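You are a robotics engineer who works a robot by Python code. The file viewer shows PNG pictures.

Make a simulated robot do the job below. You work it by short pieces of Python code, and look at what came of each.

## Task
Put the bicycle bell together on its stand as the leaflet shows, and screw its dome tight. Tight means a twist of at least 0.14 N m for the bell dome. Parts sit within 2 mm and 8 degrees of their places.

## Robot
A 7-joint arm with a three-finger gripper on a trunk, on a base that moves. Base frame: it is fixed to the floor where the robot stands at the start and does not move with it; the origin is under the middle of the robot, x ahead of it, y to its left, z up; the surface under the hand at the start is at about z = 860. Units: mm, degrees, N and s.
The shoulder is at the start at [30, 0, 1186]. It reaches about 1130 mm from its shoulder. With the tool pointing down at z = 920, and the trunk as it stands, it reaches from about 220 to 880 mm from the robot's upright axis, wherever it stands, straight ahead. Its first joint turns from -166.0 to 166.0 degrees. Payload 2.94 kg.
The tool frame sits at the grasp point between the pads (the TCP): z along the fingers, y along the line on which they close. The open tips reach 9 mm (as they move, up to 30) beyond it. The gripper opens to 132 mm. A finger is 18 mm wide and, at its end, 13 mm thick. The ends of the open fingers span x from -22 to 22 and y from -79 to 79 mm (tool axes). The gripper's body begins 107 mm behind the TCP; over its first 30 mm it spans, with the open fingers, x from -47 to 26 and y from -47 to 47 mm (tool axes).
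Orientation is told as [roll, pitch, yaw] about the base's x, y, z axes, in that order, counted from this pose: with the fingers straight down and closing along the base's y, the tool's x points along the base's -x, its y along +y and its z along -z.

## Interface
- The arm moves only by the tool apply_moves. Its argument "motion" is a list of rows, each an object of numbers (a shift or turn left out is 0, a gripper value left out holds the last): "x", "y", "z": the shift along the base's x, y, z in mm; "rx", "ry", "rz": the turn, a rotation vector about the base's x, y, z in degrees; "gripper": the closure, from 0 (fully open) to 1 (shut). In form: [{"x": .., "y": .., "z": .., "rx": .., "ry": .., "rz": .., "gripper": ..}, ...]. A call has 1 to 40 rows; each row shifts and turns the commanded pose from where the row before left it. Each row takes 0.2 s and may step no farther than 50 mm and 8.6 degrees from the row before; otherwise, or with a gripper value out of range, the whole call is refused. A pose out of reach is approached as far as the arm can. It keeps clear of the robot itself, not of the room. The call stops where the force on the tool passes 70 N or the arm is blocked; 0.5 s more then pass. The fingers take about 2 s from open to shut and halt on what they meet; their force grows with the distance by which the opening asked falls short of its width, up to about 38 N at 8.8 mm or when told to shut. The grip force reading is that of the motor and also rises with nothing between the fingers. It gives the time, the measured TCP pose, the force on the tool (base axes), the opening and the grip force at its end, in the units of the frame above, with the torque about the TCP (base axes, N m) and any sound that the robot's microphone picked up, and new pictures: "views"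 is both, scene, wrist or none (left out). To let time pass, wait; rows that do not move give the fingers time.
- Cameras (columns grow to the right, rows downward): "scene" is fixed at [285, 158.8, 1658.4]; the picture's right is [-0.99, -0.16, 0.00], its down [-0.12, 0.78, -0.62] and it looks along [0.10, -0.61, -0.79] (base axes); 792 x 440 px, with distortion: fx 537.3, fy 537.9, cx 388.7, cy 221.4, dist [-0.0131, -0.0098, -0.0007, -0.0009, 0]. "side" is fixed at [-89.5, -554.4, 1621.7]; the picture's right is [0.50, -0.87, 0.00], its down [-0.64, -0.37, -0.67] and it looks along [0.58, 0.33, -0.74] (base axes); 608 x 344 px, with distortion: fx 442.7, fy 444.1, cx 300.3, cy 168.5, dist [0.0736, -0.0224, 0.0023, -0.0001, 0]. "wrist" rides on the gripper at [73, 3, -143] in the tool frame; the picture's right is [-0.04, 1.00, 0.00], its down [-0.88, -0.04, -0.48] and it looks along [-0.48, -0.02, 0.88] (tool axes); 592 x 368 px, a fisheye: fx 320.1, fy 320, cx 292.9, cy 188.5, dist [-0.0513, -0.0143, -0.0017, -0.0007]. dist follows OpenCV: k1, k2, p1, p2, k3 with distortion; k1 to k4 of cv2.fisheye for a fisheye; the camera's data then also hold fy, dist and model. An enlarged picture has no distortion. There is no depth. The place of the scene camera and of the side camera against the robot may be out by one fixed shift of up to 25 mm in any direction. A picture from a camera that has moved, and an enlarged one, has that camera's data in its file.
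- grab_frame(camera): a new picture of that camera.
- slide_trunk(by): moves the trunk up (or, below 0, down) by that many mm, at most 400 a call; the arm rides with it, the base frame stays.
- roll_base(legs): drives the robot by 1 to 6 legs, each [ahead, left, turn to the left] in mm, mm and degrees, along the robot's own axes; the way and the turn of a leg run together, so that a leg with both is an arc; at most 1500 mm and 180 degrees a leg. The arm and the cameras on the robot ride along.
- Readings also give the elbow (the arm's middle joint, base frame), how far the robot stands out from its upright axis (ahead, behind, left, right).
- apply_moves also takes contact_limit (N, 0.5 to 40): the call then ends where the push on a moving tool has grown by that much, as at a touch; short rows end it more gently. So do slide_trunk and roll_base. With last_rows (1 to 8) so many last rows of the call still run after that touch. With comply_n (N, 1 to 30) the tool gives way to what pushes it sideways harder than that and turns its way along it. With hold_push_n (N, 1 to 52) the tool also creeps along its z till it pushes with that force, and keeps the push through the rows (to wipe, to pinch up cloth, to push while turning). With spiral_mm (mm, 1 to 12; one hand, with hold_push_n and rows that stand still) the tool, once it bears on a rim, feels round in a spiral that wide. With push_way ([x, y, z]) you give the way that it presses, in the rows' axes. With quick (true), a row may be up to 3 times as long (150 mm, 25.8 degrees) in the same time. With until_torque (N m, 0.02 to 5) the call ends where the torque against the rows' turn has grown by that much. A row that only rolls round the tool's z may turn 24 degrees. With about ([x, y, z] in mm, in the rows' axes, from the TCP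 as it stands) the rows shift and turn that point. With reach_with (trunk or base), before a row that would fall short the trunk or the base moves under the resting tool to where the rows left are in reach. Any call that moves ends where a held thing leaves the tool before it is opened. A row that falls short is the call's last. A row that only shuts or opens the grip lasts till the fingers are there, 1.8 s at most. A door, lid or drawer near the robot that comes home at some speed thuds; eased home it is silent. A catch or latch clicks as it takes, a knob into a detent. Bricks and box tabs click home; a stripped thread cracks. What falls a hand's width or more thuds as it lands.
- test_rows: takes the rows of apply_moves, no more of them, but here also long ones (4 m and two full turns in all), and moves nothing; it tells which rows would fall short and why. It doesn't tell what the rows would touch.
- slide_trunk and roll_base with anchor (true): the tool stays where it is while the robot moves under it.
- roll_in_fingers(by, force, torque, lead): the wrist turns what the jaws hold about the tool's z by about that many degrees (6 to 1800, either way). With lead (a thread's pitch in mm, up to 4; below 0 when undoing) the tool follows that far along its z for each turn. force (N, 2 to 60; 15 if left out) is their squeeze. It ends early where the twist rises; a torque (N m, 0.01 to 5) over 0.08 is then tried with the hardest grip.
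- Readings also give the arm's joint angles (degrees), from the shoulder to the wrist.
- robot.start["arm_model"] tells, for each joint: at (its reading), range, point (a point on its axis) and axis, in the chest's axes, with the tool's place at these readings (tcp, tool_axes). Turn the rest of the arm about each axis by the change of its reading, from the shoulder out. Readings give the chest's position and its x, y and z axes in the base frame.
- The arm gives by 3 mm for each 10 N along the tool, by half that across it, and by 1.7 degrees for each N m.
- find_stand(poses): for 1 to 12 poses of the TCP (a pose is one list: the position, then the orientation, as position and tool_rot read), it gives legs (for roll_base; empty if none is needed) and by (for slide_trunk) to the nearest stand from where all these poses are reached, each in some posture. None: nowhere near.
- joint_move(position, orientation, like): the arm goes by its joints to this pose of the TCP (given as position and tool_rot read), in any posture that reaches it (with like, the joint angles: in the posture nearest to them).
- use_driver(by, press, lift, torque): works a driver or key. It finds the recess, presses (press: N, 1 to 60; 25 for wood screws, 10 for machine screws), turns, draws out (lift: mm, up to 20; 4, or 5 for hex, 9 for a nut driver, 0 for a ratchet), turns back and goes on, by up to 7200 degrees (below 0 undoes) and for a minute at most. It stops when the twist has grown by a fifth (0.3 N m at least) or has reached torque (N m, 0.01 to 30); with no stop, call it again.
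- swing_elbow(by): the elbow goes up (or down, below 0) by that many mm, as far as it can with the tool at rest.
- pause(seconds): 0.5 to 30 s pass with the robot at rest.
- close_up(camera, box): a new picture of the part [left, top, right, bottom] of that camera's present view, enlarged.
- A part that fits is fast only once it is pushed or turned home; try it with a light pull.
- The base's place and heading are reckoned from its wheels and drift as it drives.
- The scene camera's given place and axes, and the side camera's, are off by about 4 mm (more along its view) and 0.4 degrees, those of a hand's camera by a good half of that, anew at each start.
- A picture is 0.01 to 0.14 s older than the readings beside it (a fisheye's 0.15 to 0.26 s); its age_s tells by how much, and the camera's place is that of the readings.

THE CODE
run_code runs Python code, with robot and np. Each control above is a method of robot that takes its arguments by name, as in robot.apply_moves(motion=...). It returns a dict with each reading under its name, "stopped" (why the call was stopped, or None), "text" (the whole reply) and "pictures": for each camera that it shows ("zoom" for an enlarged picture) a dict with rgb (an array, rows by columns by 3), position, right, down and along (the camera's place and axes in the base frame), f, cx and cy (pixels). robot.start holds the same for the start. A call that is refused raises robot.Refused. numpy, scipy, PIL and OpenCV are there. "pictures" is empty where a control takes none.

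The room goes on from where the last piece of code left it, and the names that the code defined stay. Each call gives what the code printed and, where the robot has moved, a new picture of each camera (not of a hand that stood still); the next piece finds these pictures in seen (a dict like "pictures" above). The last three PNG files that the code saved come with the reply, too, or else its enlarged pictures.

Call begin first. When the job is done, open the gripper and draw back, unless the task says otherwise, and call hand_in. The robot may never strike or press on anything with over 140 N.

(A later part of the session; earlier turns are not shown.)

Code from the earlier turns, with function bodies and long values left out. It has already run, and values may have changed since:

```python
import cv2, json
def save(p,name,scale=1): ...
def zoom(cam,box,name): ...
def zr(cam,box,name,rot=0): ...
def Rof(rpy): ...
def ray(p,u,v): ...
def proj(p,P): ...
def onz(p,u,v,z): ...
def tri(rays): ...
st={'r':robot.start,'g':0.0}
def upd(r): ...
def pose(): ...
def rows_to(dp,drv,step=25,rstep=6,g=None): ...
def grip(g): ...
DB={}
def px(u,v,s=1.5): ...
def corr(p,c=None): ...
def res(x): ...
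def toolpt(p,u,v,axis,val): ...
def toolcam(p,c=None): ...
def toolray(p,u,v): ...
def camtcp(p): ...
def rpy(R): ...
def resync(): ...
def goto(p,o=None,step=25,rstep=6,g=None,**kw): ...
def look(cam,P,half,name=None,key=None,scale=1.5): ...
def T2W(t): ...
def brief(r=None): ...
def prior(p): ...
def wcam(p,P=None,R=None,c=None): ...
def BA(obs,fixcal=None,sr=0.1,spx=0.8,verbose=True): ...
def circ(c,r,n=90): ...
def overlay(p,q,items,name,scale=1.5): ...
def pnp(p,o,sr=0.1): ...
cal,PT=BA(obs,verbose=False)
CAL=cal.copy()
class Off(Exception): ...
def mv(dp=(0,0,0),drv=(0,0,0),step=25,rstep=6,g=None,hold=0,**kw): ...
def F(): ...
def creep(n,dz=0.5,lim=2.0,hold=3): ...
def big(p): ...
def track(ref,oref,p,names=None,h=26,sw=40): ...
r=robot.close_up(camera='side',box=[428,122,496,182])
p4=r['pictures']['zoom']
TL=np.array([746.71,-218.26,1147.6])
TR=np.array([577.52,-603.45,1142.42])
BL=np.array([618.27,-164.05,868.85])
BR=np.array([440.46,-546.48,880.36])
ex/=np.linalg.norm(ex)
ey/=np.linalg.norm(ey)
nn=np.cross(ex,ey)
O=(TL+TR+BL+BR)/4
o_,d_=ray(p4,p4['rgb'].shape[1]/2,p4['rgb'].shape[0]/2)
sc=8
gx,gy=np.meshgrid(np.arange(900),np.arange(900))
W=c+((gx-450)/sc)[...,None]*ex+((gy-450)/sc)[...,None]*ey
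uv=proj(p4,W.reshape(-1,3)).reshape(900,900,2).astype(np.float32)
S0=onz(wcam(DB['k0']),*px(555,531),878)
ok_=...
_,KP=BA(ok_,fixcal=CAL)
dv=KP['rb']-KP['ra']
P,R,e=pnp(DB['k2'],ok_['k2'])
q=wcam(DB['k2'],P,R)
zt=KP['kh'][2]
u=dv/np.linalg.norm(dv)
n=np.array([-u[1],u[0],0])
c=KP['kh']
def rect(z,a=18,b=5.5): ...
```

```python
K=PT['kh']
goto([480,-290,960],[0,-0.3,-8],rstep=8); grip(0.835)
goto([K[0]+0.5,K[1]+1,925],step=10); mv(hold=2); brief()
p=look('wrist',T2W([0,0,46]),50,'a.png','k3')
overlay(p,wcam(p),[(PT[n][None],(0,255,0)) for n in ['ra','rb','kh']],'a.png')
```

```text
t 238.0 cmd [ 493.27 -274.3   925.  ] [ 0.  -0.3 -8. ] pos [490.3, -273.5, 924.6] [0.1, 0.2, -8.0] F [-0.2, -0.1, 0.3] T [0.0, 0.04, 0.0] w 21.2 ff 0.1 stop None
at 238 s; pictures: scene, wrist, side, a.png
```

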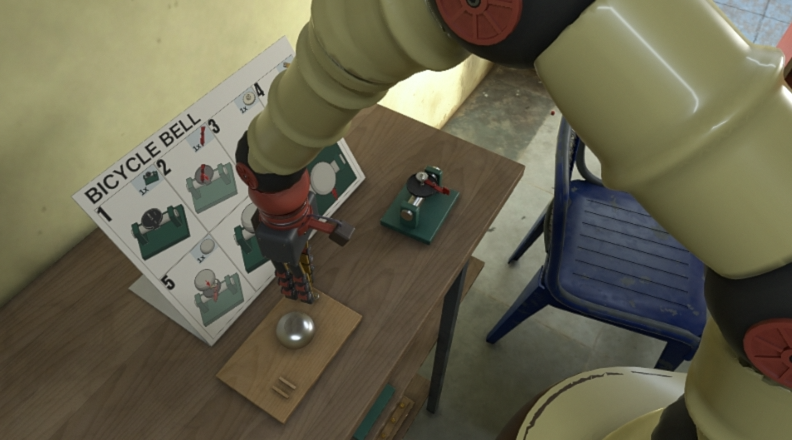

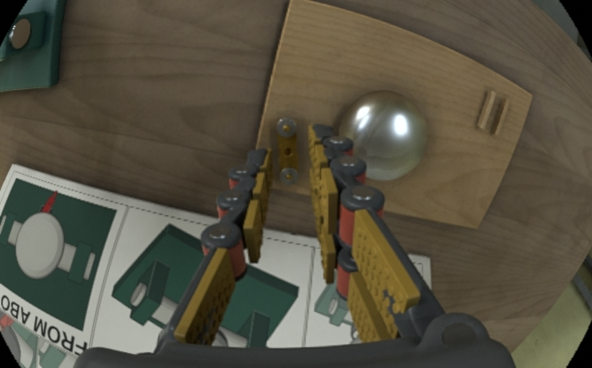

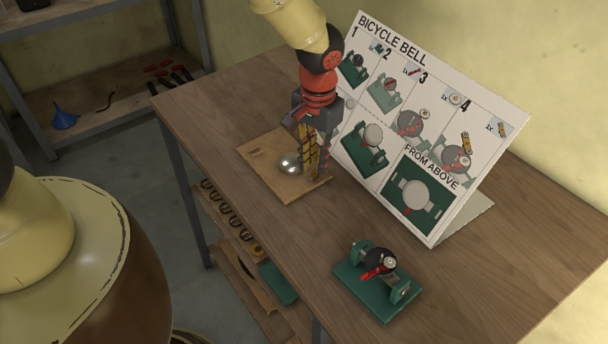

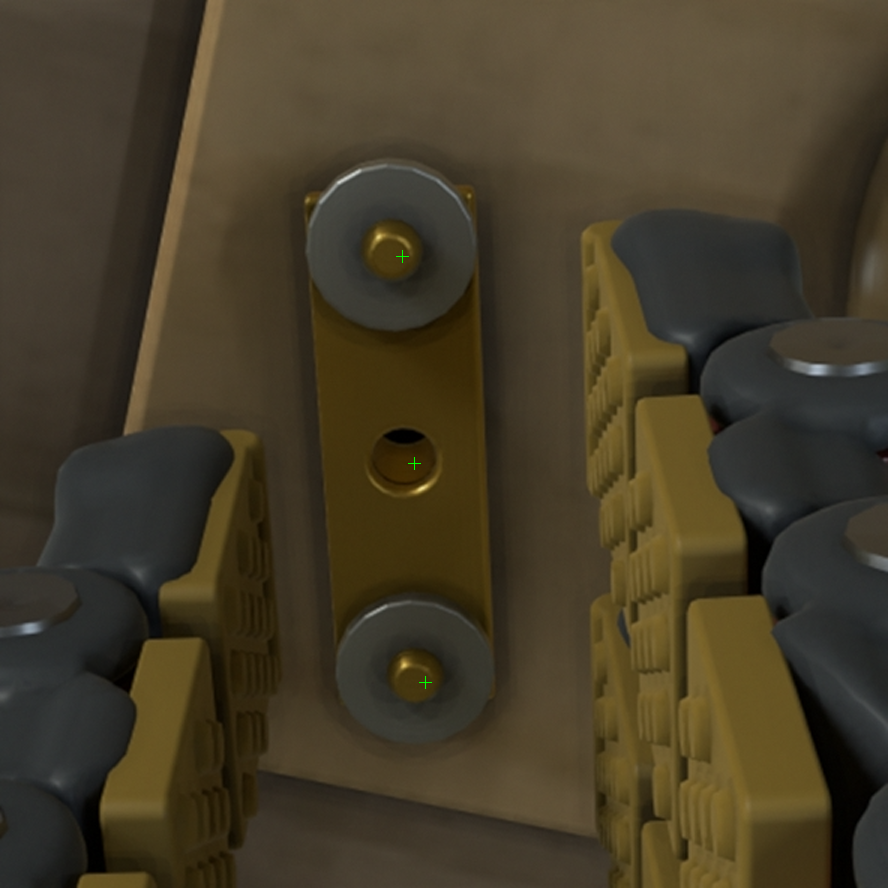

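```python
o3=dict(ra=(392,254),rb=(415,681),kh=(404,463))
P,R,e=pnp(DB['k3'],o3); print(P,rpy(R),e)
for n in o3: print(n,R.T@(PT[n]-P))
d=K-P
mv((d[0],d[1],0)); mv((0,0,903.2-P[2]),step=4); mv(hold=2); brief()
for i in range(3):
    p=look('wrist',T2W([0,0,26]),55,'a.png','k4')
    o=track(DB['k3'],o3,p); P,R,e=pnp(p,o); t=R.T@(K-P); print(o,P,e,t)
    dw=R@np.array([t[0],t[1],0]); dz=903.0-P[2]
    if np.linalg.norm(dw)<0.35 and abs(dz)<0.4: break
    mv((dw[0],dw[1],dz),hold=2)
```

```text
[ 492.58 -273.34  924.07] [ 0.14  0.12 -7.97] [-0.22  0.52  0.12  0.06  0.25 -0.6 ]
ra [16.13 -2.04 43.05]
rb [-17.03  -2.04  42.79]
kh [-0.56 -2.04 45.94]
t 240.9 cmd [ 493.46 -276.27  904.13] [ 0.  -0.3 -8. ] pos [492.4, -277.0, 902.3] [0.1, 0.2, -8.0] F [0.7, 1.0, -0.8] T [-0.02, -0.02, 0.02] w 21.2 ff 0.1 stop None 
lost rb 0.4236140251159668
{'ra': (np.int64(411), np.int64(257)), 'kh': (np.int64(421), np.int64(462))} [ 492.71 -276.43  902.91] [-0.14  0.34  0.23 -0.4 ] [ 0.03  1.05 24.79]
lost rb 0.4513798952102661
{'ra': (np.int64(412), np.int64(258)), 'kh': (np.int64(422), np.int64(464))} [ 493.22 -275.37  903.46] [-0.47  0.66  0.55 -0.74] [ 0.39 -0.06 25.34]
lost rb 0.4450187385082245
{'ra': (np.int64(413), np.int64(267)), 'kh': (np.int64(424), np.int64(472))} [ 493.18 -275.48  903.49] [-0.13  0.4   0.2  -0.39] [ 0.36  0.05 25.37]
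at 243 s; pictures: scene, wrist, side, a.png
```

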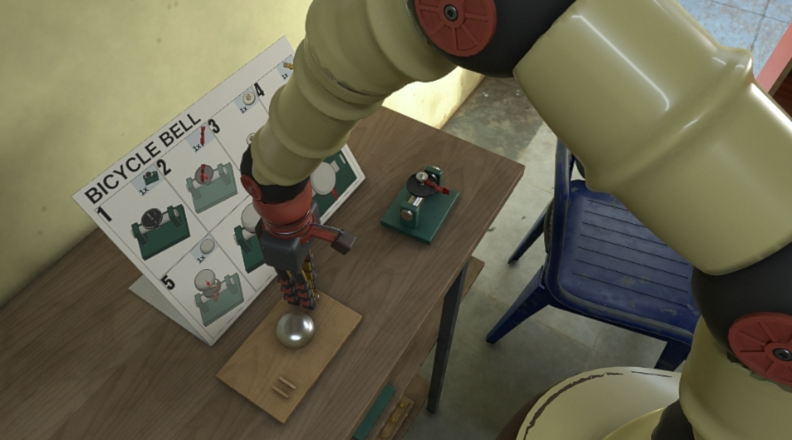

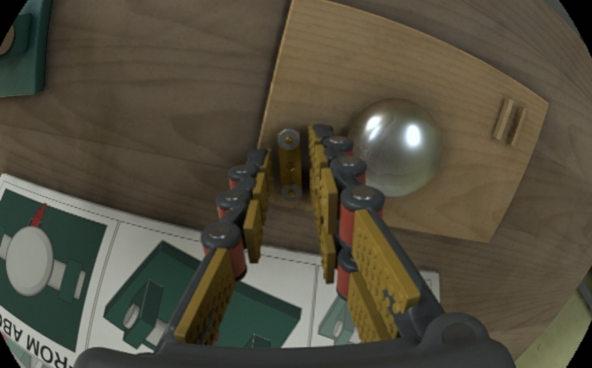

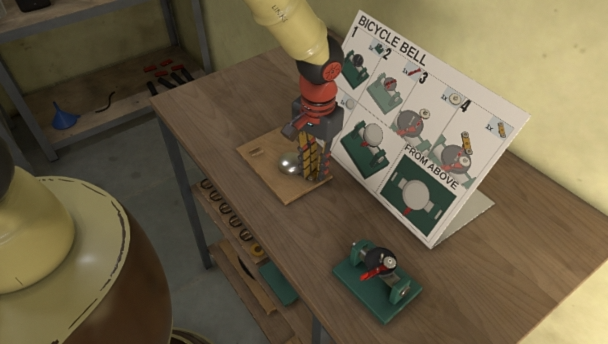

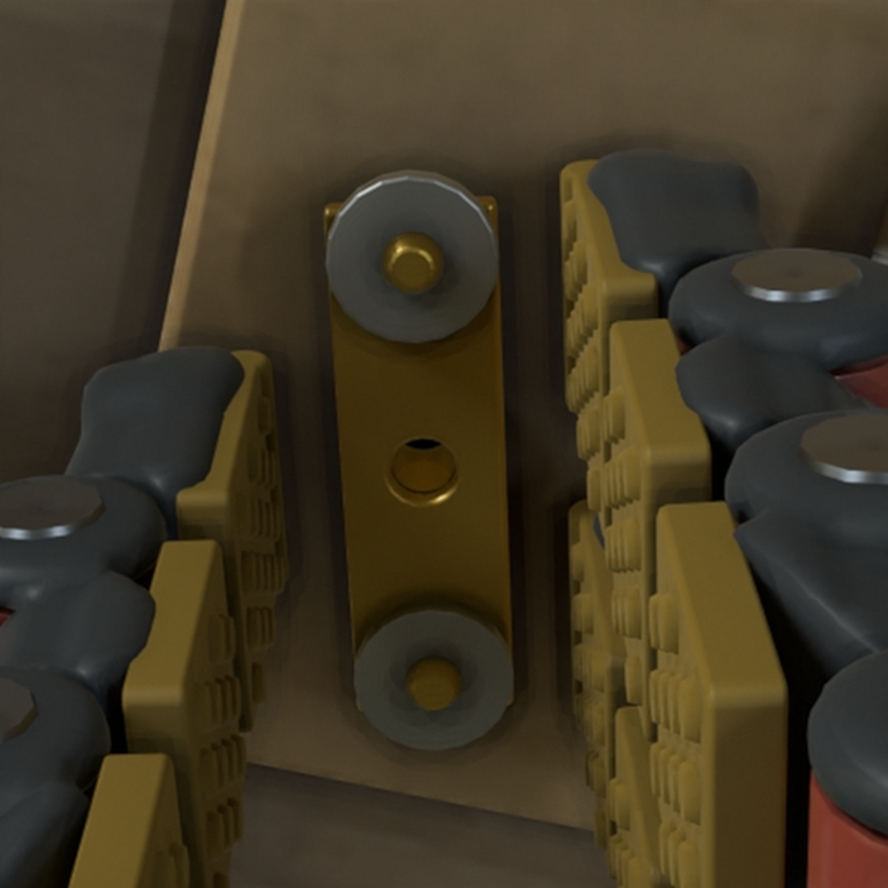

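```python
p=look('wrist',T2W([0,0,26]),55,None,'k4'); o4=track(DB['k3'],o3,p,['ra','kh']); P4,R4,e=pnp(p,o4); print(P4,R4.T@(K-P4))
grip(0.945); mv(hold=3); brief()
p=look('wrist',T2W([0,0,26]),55,'a.png','k5')
if st['r']['finger_force']>5:
    mv((0,0,8),step=2); mv((0,0,50),step=12); mv(hold=2); brief()
    p=look('wrist',T2W([0,0,26]),55,'b.png','k6')
    look('side',T2W([0,0,26]),20,'c.png')
```

```text
[ 492.03 -274.71  902.78] [-0.88 -0.54 24.65]
t 244.9 cmd [ 492.84 -275.13  903.27] [ 0.  -0.3 -8. ] pos [490.5, -275.3, 901.5] [0.1, -0.2, -8.1] F [-0.5, 0.0, 0.0] T [-0.01, -0.01, -0.01] w 11.9 ff 18.9 stop None 
t 248.3 cmd [ 492.84 -275.13  961.27] [ 0.  -0.3 -8. ] pos [492.0, -276.7, 959.8] [0.1, -0.2, -8.1] F [-0.3, -0.2, 0.4] T [-0.02, -0.02, 0.06] w 11.9 ff 19.4 stop None
at 248 s; pictures: scene, wrist, side, a.png, b.png, c.png
```

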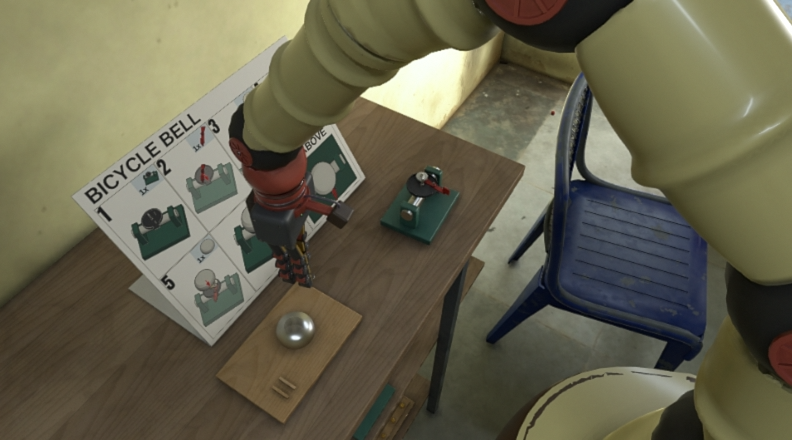

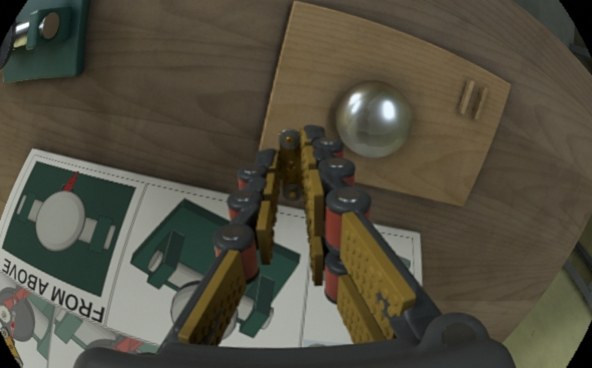

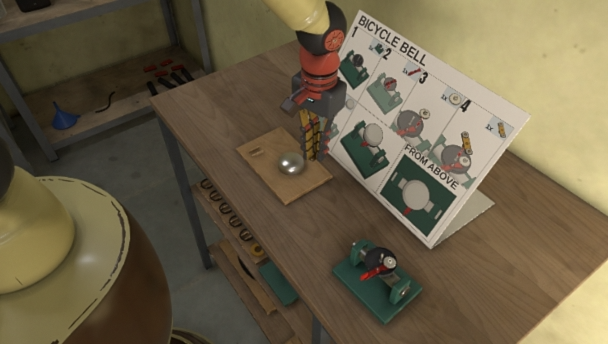

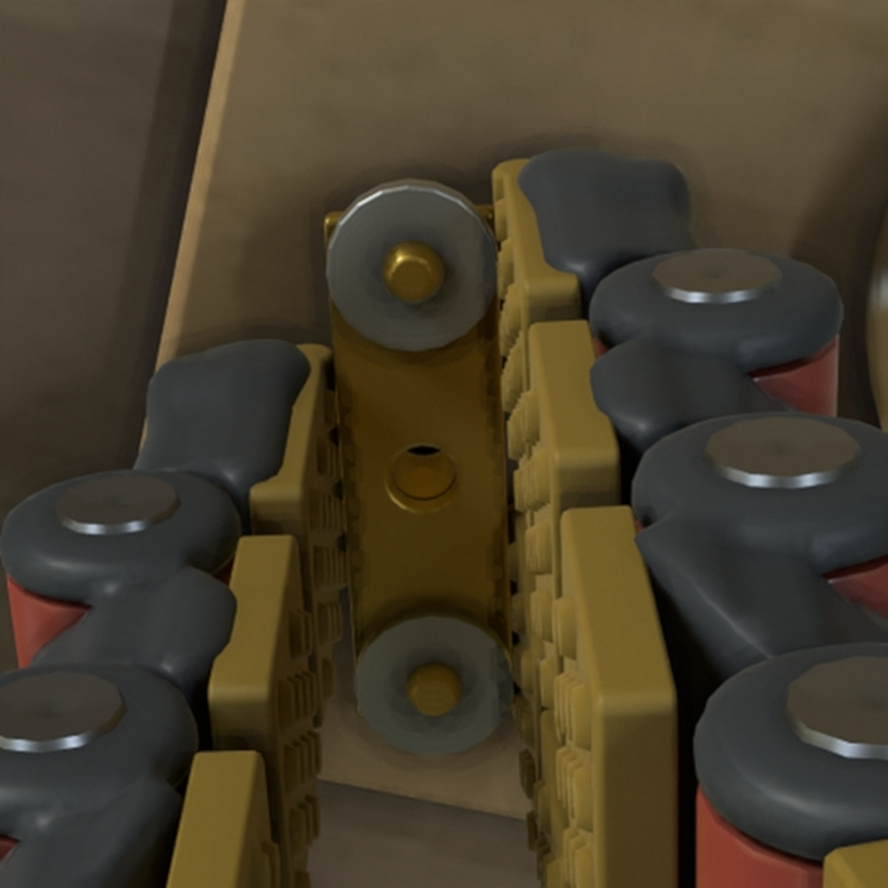

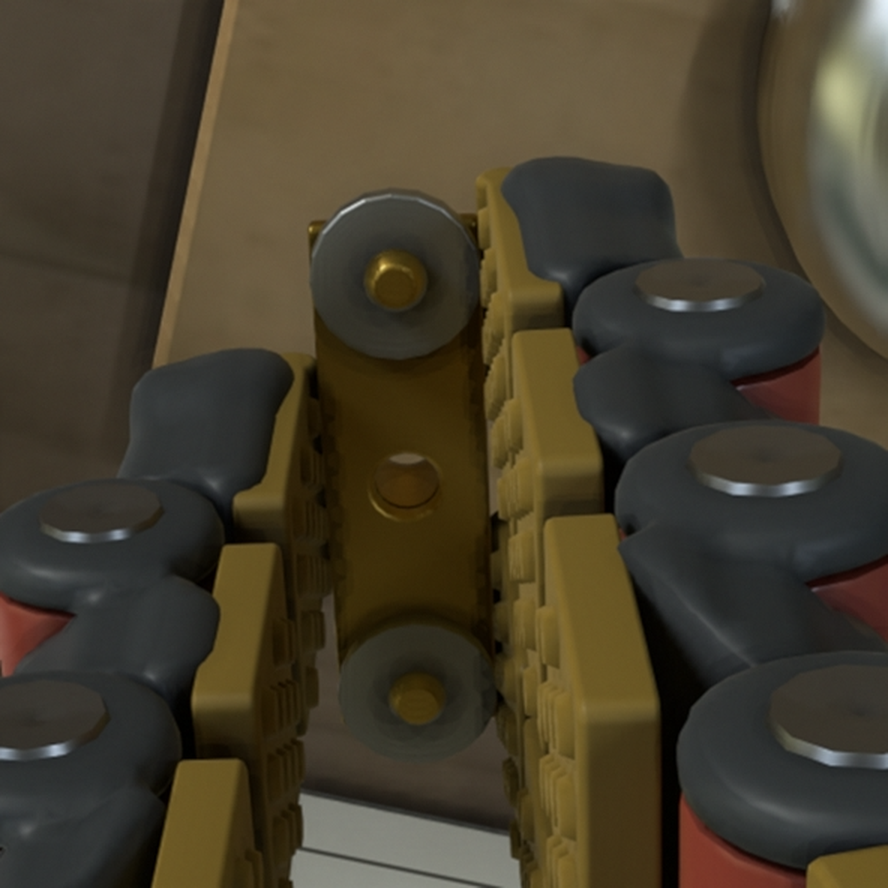

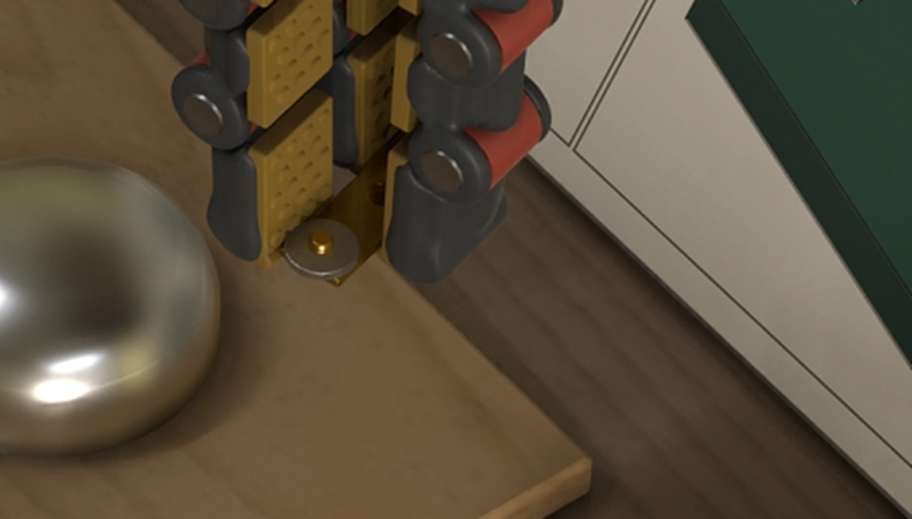

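```python
for z in [23.8,24.5,25.2]:
    a=toolpt(DB['k6'],396,285,2,z-3.05); b=toolpt(DB['k6'],417,704,2,z-3.05); print(z,np.linalg.norm(a-b),(a+b)/2,toolpt(DB['k6'],405,487,2,z))
post=PT['post']
goto([450,-320,1035],step=25)
goto([post[0],post[1],1035],[0,-0.1,40],step=25); goto([post[0]+0.5,post[1]+1,1005],step=8); mv(hold=2); brief()
p=look('wrist',T2W([10,0,50]),60,'a.png','k7')
overlay(p,wcam(p),[(PT[n][None],(0,255,0)) for n in ['post','lp','gp','A','B']],'b.png')
```

```text
23.8 33.04830993878718 [-0.13 -0.   20.75] [-0.18 -0.16 23.8 ]
24.5 33.18972939199235 [-0.45 -0.02 21.45] [-0.5  -0.17 24.5 ]
25.2 33.33114884519755 [-0.77 -0.04 22.15] [-0.81 -0.19 25.2 ]
t 254.0 cmd [ 328.16 -488.67 1005.  ] [ 0.  -0.1 40. ] pos [326.5, -490.9, 1003.1] [-0.1, -0.2, 39.8] F [-0.9, -0.6, 0.8] T [-0.02, -0.02, 0.0] w 11.9 ff 18.6 stop None
at 254 s; pictures: scene, wrist, side, a.png, b.png
```

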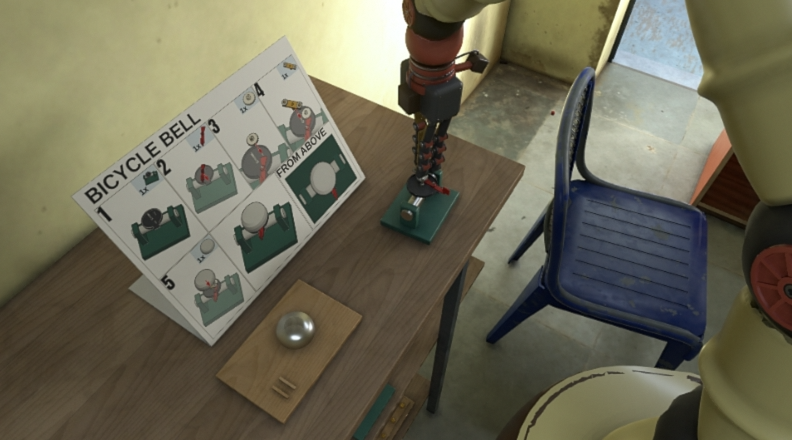

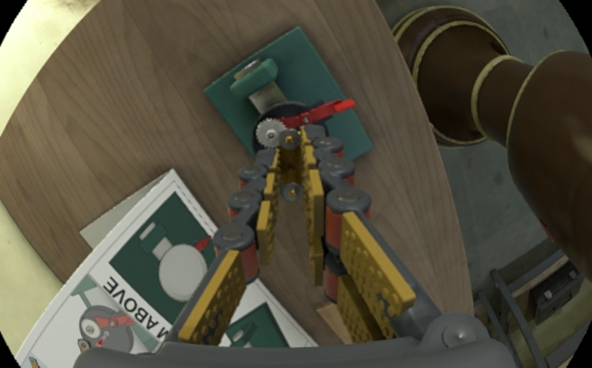

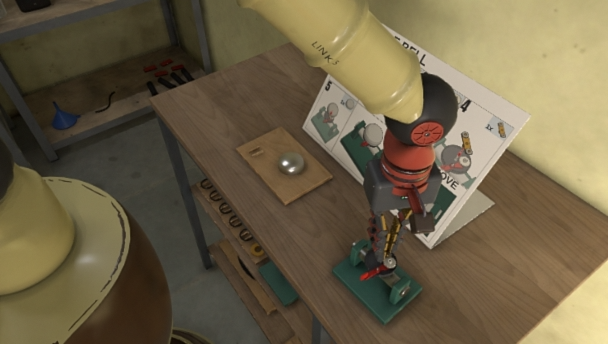

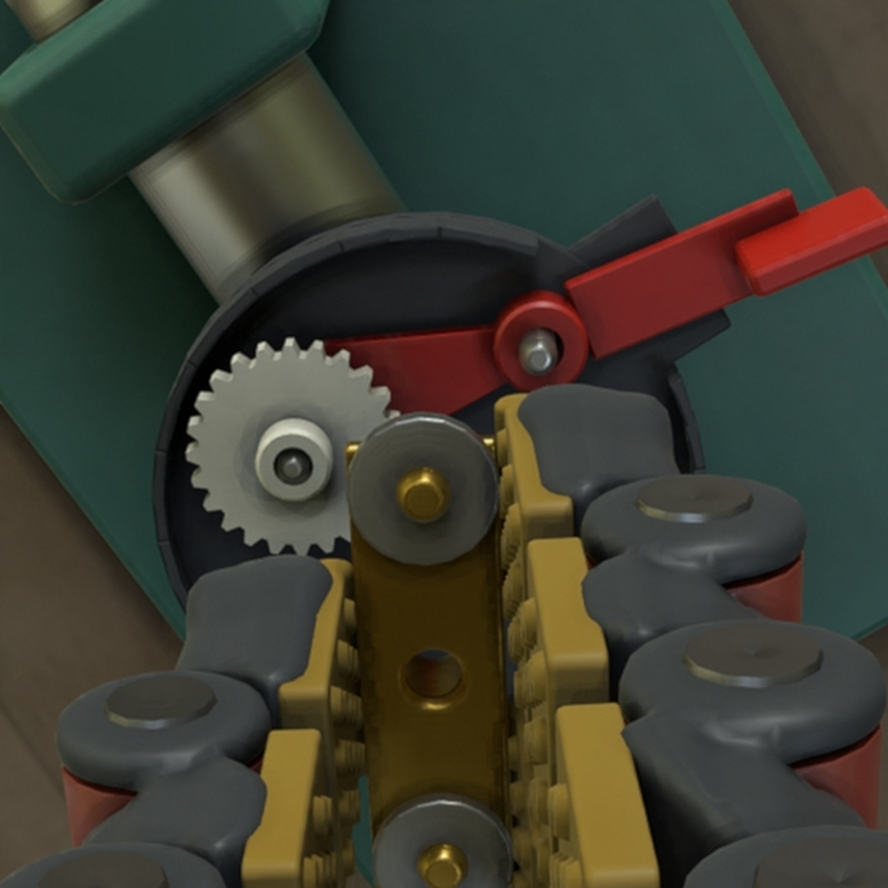

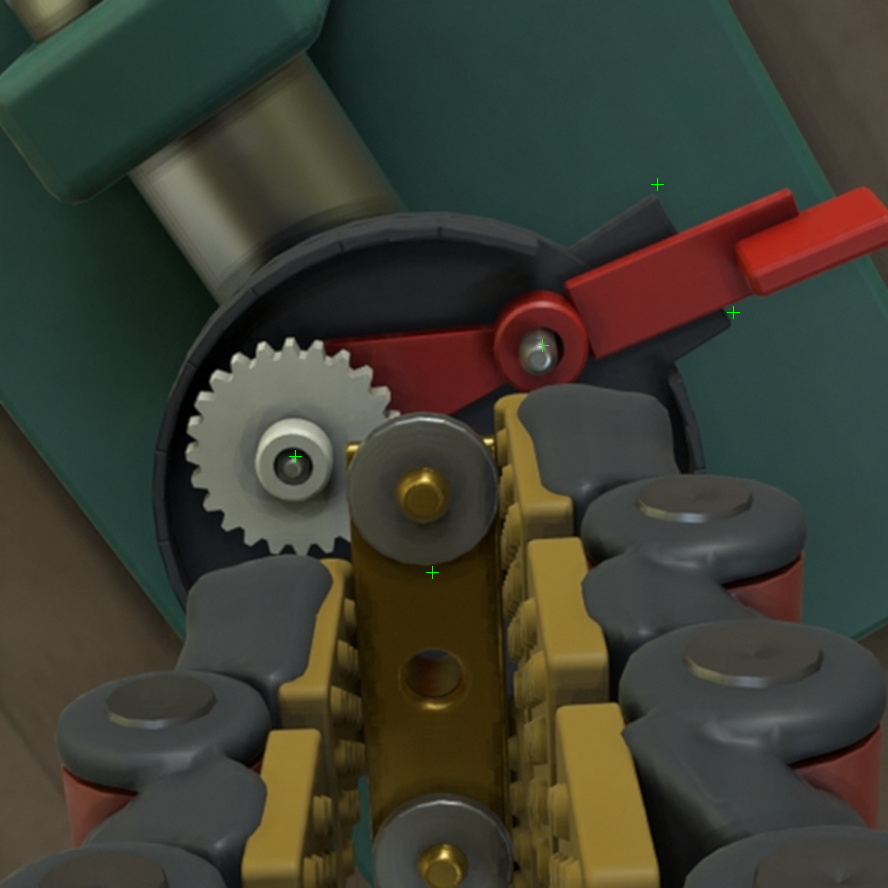

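```python
ok7=dict(gp=(292,467),lp=(539,357),A=(655,195),B=(731,324))
P,R,e=pnp(DB['k7'],ok7); print(P,rpy(R),e); print(toolpt(DB['k7'],423,497,2,21.4),toolpt(DB['k7'],443,868,2,21.4))
KBt=np.array([-0.45,-0.08,34.7])
w=P+R@KBt; d=post+[0,0,1.5]-w; print(w,d)
mv((d[0],d[1],0))
for dz in [d[2]/2,d[2]/2,0,0,0]:
    mv((0,0,dz),step=3,hold=2)
    p=look('wrist',T2W([14,2,42]),60,None,'k8')
    o=track(DB['k7'],ok7,p,h=20); P,R,e=pnp(p,o); w=P+R@KBt; dd=post-w; print(list(o),P,e,dd,F())
    if np.linalg.norm(dd[:2])>0.25: mv((0.7*dd[0],0.7*dd[1],0),hold=1)
    elif dz==0: break
p=look('wrist',T2W([14,2,42]),60,None,'k8'); o=track(DB['k7'],ok7,p,h=20); P,R,e=pnp(p,o); print(post-(P+R@KBt))
overlay(p,wcam(p,P,R),[(PT[n][None],(0,255,0)) for n in ['post','lp','gp','A','B']]+[((P+R@KBt)[None],(255,0,0))],'a.png')
look('scene',post,20,'b.png'); look('side',post,20,'c.png')
```

```text
[ 326.42 -489.95 1003.47] [-0.08 -0.12 39.85] [ 0.28  0.14  0.4  -0.18 -0.46  0.15 -0.16 -0.38]
[16.29 -0.04 21.4 ] [-16.62   0.03  21.4 ]
[ 326.9  -489.71  968.77] [  0.76   0.04 -10.77]
['gp', 'lp', 'A', 'B'] [ 327.36 -490.42  998.08] [-0.03  0.06  0.26  0.36 -0.36 -0.25 -0.   -0.53] [-0.2   0.55 -6.88] [ 0.12 -0.22 -0.43]
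['gp', 'lp', 'A', 'B'] [ 326.96 -490.03  992.7 ] [ 0.2  -0.11  0.35 -0.26 -0.49  0.31 -0.2  -0.3 ] [ 0.18  0.14 -1.51] [ 0.12  0.07 -0.01]
['gp', 'lp', 'A', 'B'] [ 326.87 -489.38  992.76] [ 0.6   0.18  0.16  0.05 -0.56 -0.02 -0.18 -0.5 ] [ 0.28 -0.51 -1.56] [ 0.47  0.11 -0.04]
['gp', 'lp', 'A', 'B'] [ 326.82 -490.43  991.89] [ 0.63  0.06  0.2  -0.17 -0.26  0.01 -0.6  -0.34] [ 0.32  0.55 -0.69] [ 0.17  0.5  -0.2 ]
['gp', 'lp', 'A', 'B'] [ 327.7  -489.68  992.7 ] [ 0.51 -0.01  0.25 -0.02 -0.45  0.   -0.34 -0.31] [-0.55 -0.23 -1.5 ] [-0.48 -0.07 -0.01]
[-0.53 -0.36 -1.63]
at 261 s; pictures: scene, wrist, side, a.png, b.png, c.png
```

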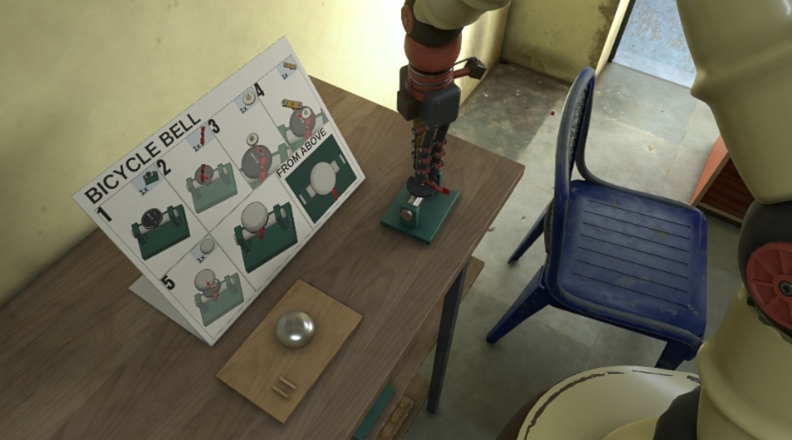

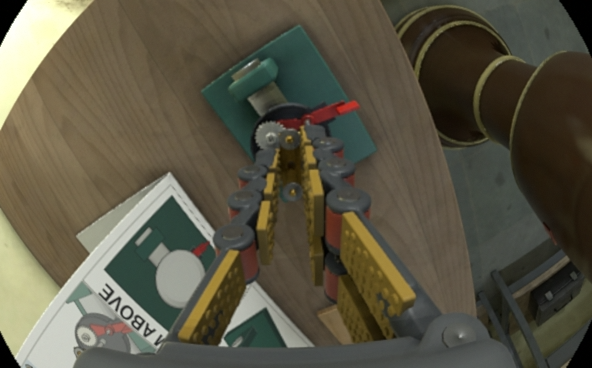

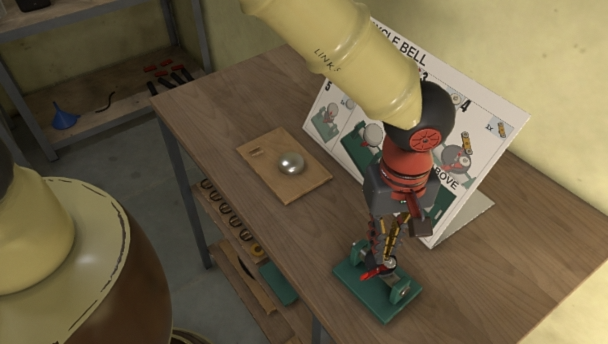

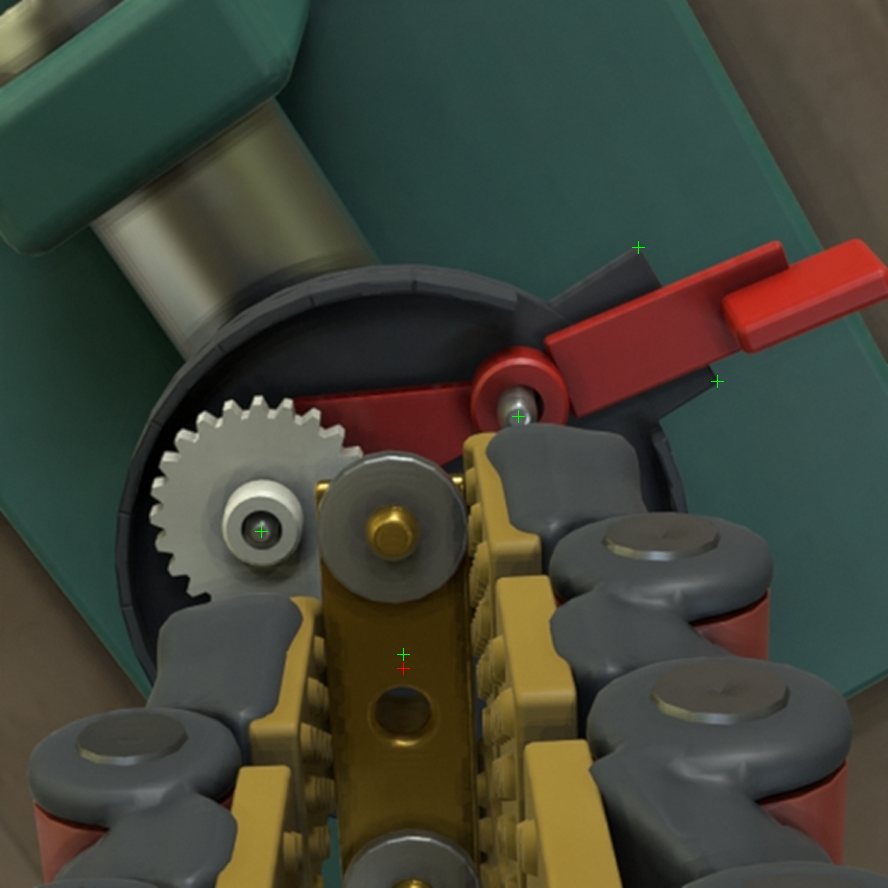

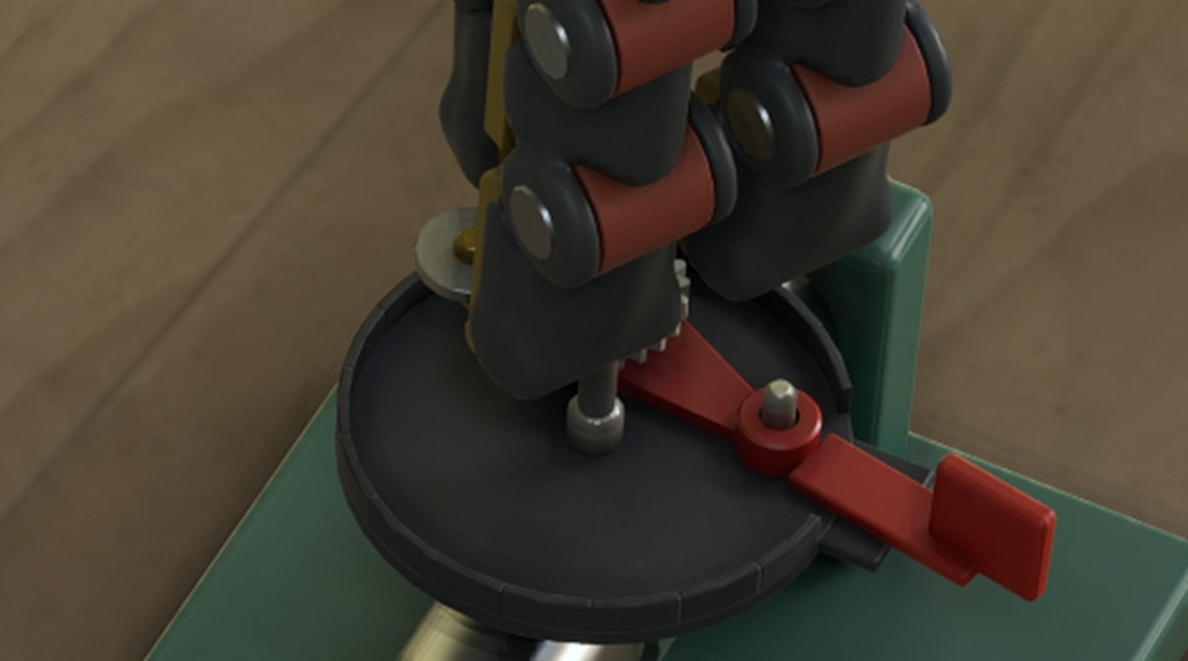

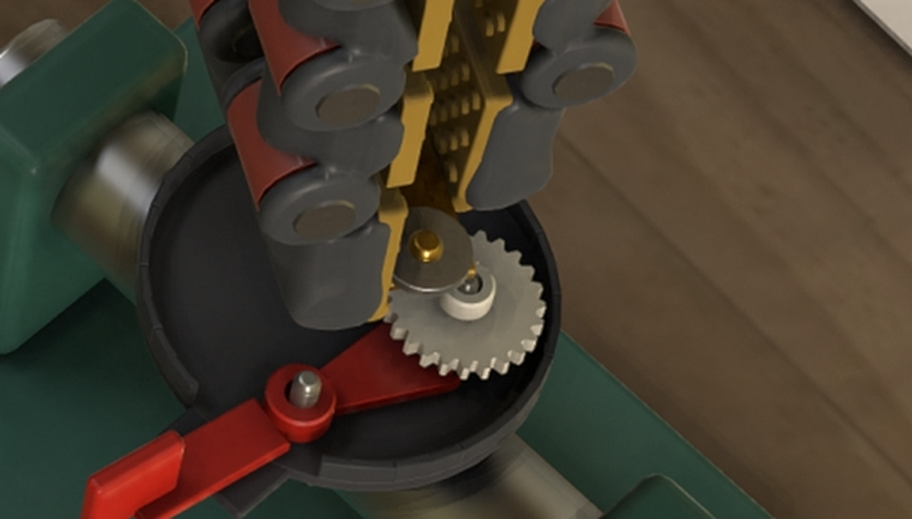

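```python
mv((-0.2,-0.15,0),hold=1)
ok=creep(16,lim=2.0)
p=look('wrist',T2W([14,2,38]),60,None,'k9'); o=track(DB['k7'],ok7,p,['A','B','gp'],h=20); P,R,e=pnp(p,o); print(o,P,post-(P+R@KBt))
overlay(p,wcam(p,P,R),[(PT[n][None],(0,255,0)) for n in ['post','lp','gp','A','B']]+[((P+R@KBt)[None],(255,0,0))],'a.png')
```

```text
993.7 [327.9, -490.5, 992.1] [ 0.07 -0.22 -0.06] 
993.2 [328.0, -490.6, 992.1] [-0.13 -0.01 -0.26] 
992.7 [327.0, -490.7, 991.5] [-0.36 -0.28  0.01] 
992.2 [327.5, -491.4, 990.0] [ 0.28 -0.03 -0.25] 
991.7 [327.6, -491.4, 989.9] [-0.08  0.05 -0.15] 
991.2 [326.4, -490.3, 989.4] [ 0.09  0.   -0.11] 
990.7 [327.5, -490.3, 989.3] [ 0.47 -0.43 -0.2 ] 
990.2 [327.5, -490.4, 989.4] [ 0.5   0.21 -0.74] 
989.7 [327.8, -489.9, 988.7] [0.41 0.01 0.14] 
989.2 [328.0, -490.0, 986.2] [-0.12  0.04 -0.41] 
988.7 [328.0, -490.0, 986.2] [ 0.03  0.27 -0.14] 
988.2 [326.4, -490.9, 986.0] [ 0.05 -0.12  0.36] 
987.7 [326.4, -490.9, 986.0] [ 0.21  0.37 -0.06] 
987.2 [327.1, -489.3, 986.0] [-0.02 -0.48  0.28] 
986.7 [327.0, -489.5, 986.0] [0.18 0.23 0.2 ] 
986.2 [326.6, -490.3, 985.0] [-0.09 -0.43 -0.19] 
{'A': (np.int64(655), np.int64(254)), 'B': (np.int64(737), np.int64(393)), 'gp': (np.int64(262), np.int64(549))} [ 326.93 -490.1   984.71] [0.21 0.21 6.49]
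at 277 s; pictures: scene, wrist, side, a.png
```

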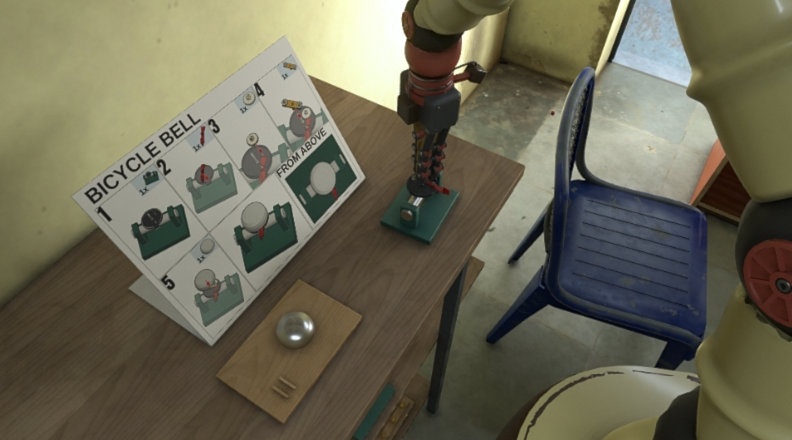

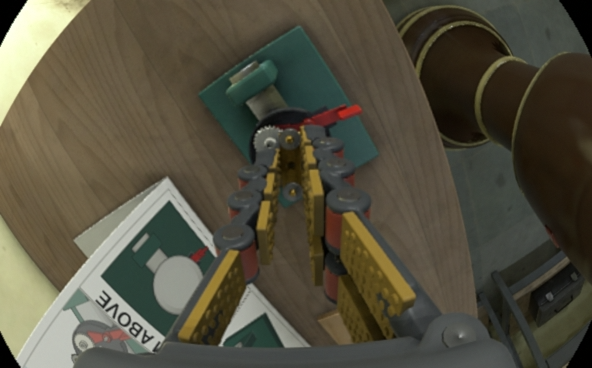

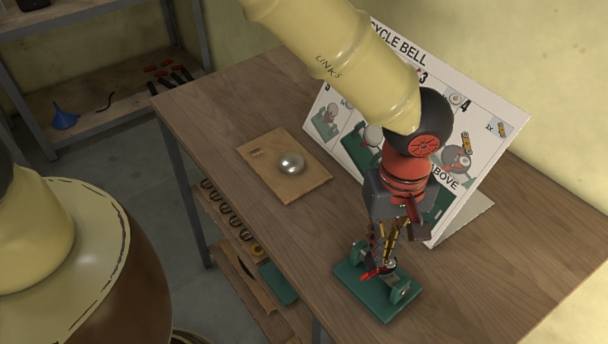

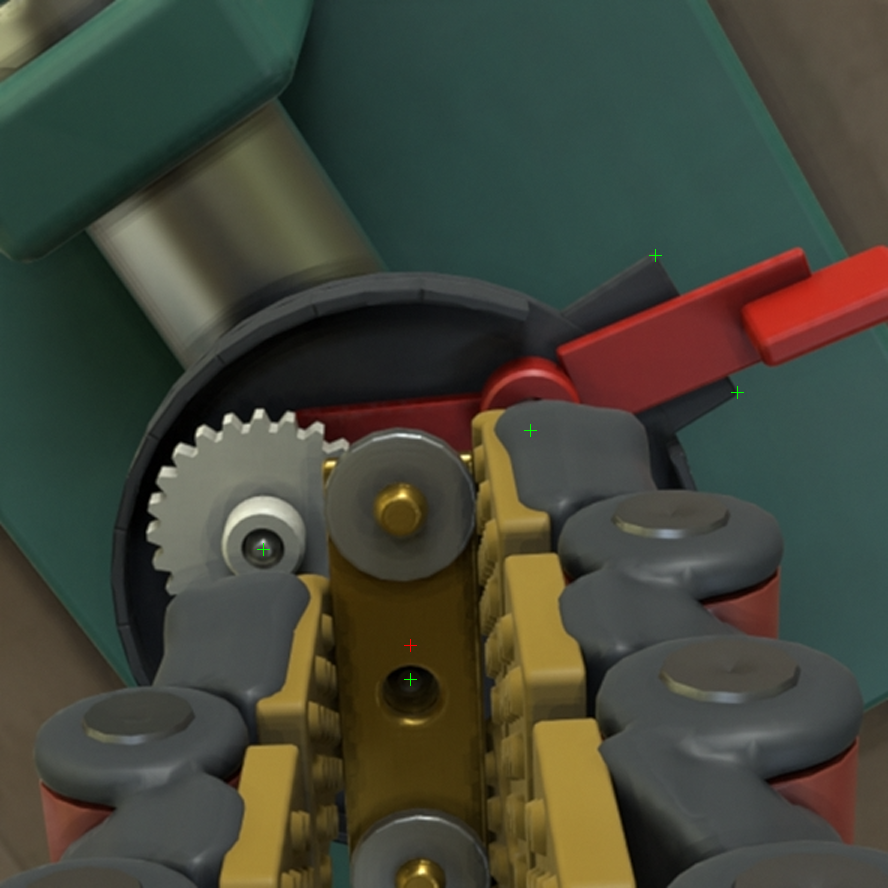

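```python
ok=creep(8,dz=1.0,lim=2.0)
if ok: ok=creep(14,dz=0.5,lim=1.5)
p=look('wrist',T2W([14,2,38]),60,None,'k10'); o=track(DB['k7'],ok7,p,['A'],h=20); P,R,e=pnp(p,o); print(o,P,(P+R@KBt))
overlay(p,wcam(p,P,R),[(PT[n][None],(0,255,0)) for n in ['post','lp','gp','A','B']]+[((P+R@KBt)[None],(255,0,0))],'a.png')
look('scene',post,20,'b.png'); look('side',post,20,'c.png')
```

```text
985.2 [328.3, -490.1, 983.1] [ 0.45  0.14 -0.03] 
984.2 [328.2, -489.4, 983.1] [-0.18 -0.23 -0.1 ] 
983.2 [327.3, -489.8, 981.7] [ 0.04 -0.12 -0.42] 
982.2 [327.5, -490.5, 981.4] [ 0.14 -0.1  -0.1 ] 
981.2 [328.2, -489.1, 979.8] [ 0.71 -0.54 -0.14] 
980.2 [327.3, -489.7, 977.5] [ 0.39  0.43 -0.01] 
979.2 [326.7, -490.0, 978.4] [ 0.58 -0.24  0.27] 
978.2 [326.6, -490.4, 975.3] [-0.52 -0.19 -0.06] 
977.7 [326.6, -490.4, 975.4] [-0.11 -0.45  0.  ] 
977.2 [327.6, -489.3, 976.2] [-0.01 -0.16  0.21] 
976.7 [326.9, -490.5, 974.3] [ 0.05 -0.32  0.12] 
976.2 [326.8, -490.6, 974.6] [ 0.3  -0.2  -0.11] 
975.7 [326.8, -490.1, 973.8] [ 0.57 -0.81  0.49] 
975.2 [326.7, -490.3, 973.9] [ 1.11 -0.53 -0.08] 
974.7 [326.7, -490.1, 974.7] [ 0.51 -0.04  0.32] 
974.2 [326.8, -490.1, 974.7] [ 0.87  0.29 -0.12] 
973.7 [328.8, -490.0, 972.7] [ 0.84 -0.03  0.05] 
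973.2 [328.8, -490.0, 972.7] [1.3  0.43 0.07] 
972.7 [328.8, -490.0, 972.3] [1.12 0.77 1.09] 
972.2 [328.7, -490.0, 972.3] [2.8  1.51 2.36] 
limit
{'A': (np.int64(677), np.int64(297))} [ 327.   -490.02  972.  ] [ 327.6  -489.79  937.3 ]
at 298 s; pictures: scene, wrist, side, a.png, b.png, c.png
```

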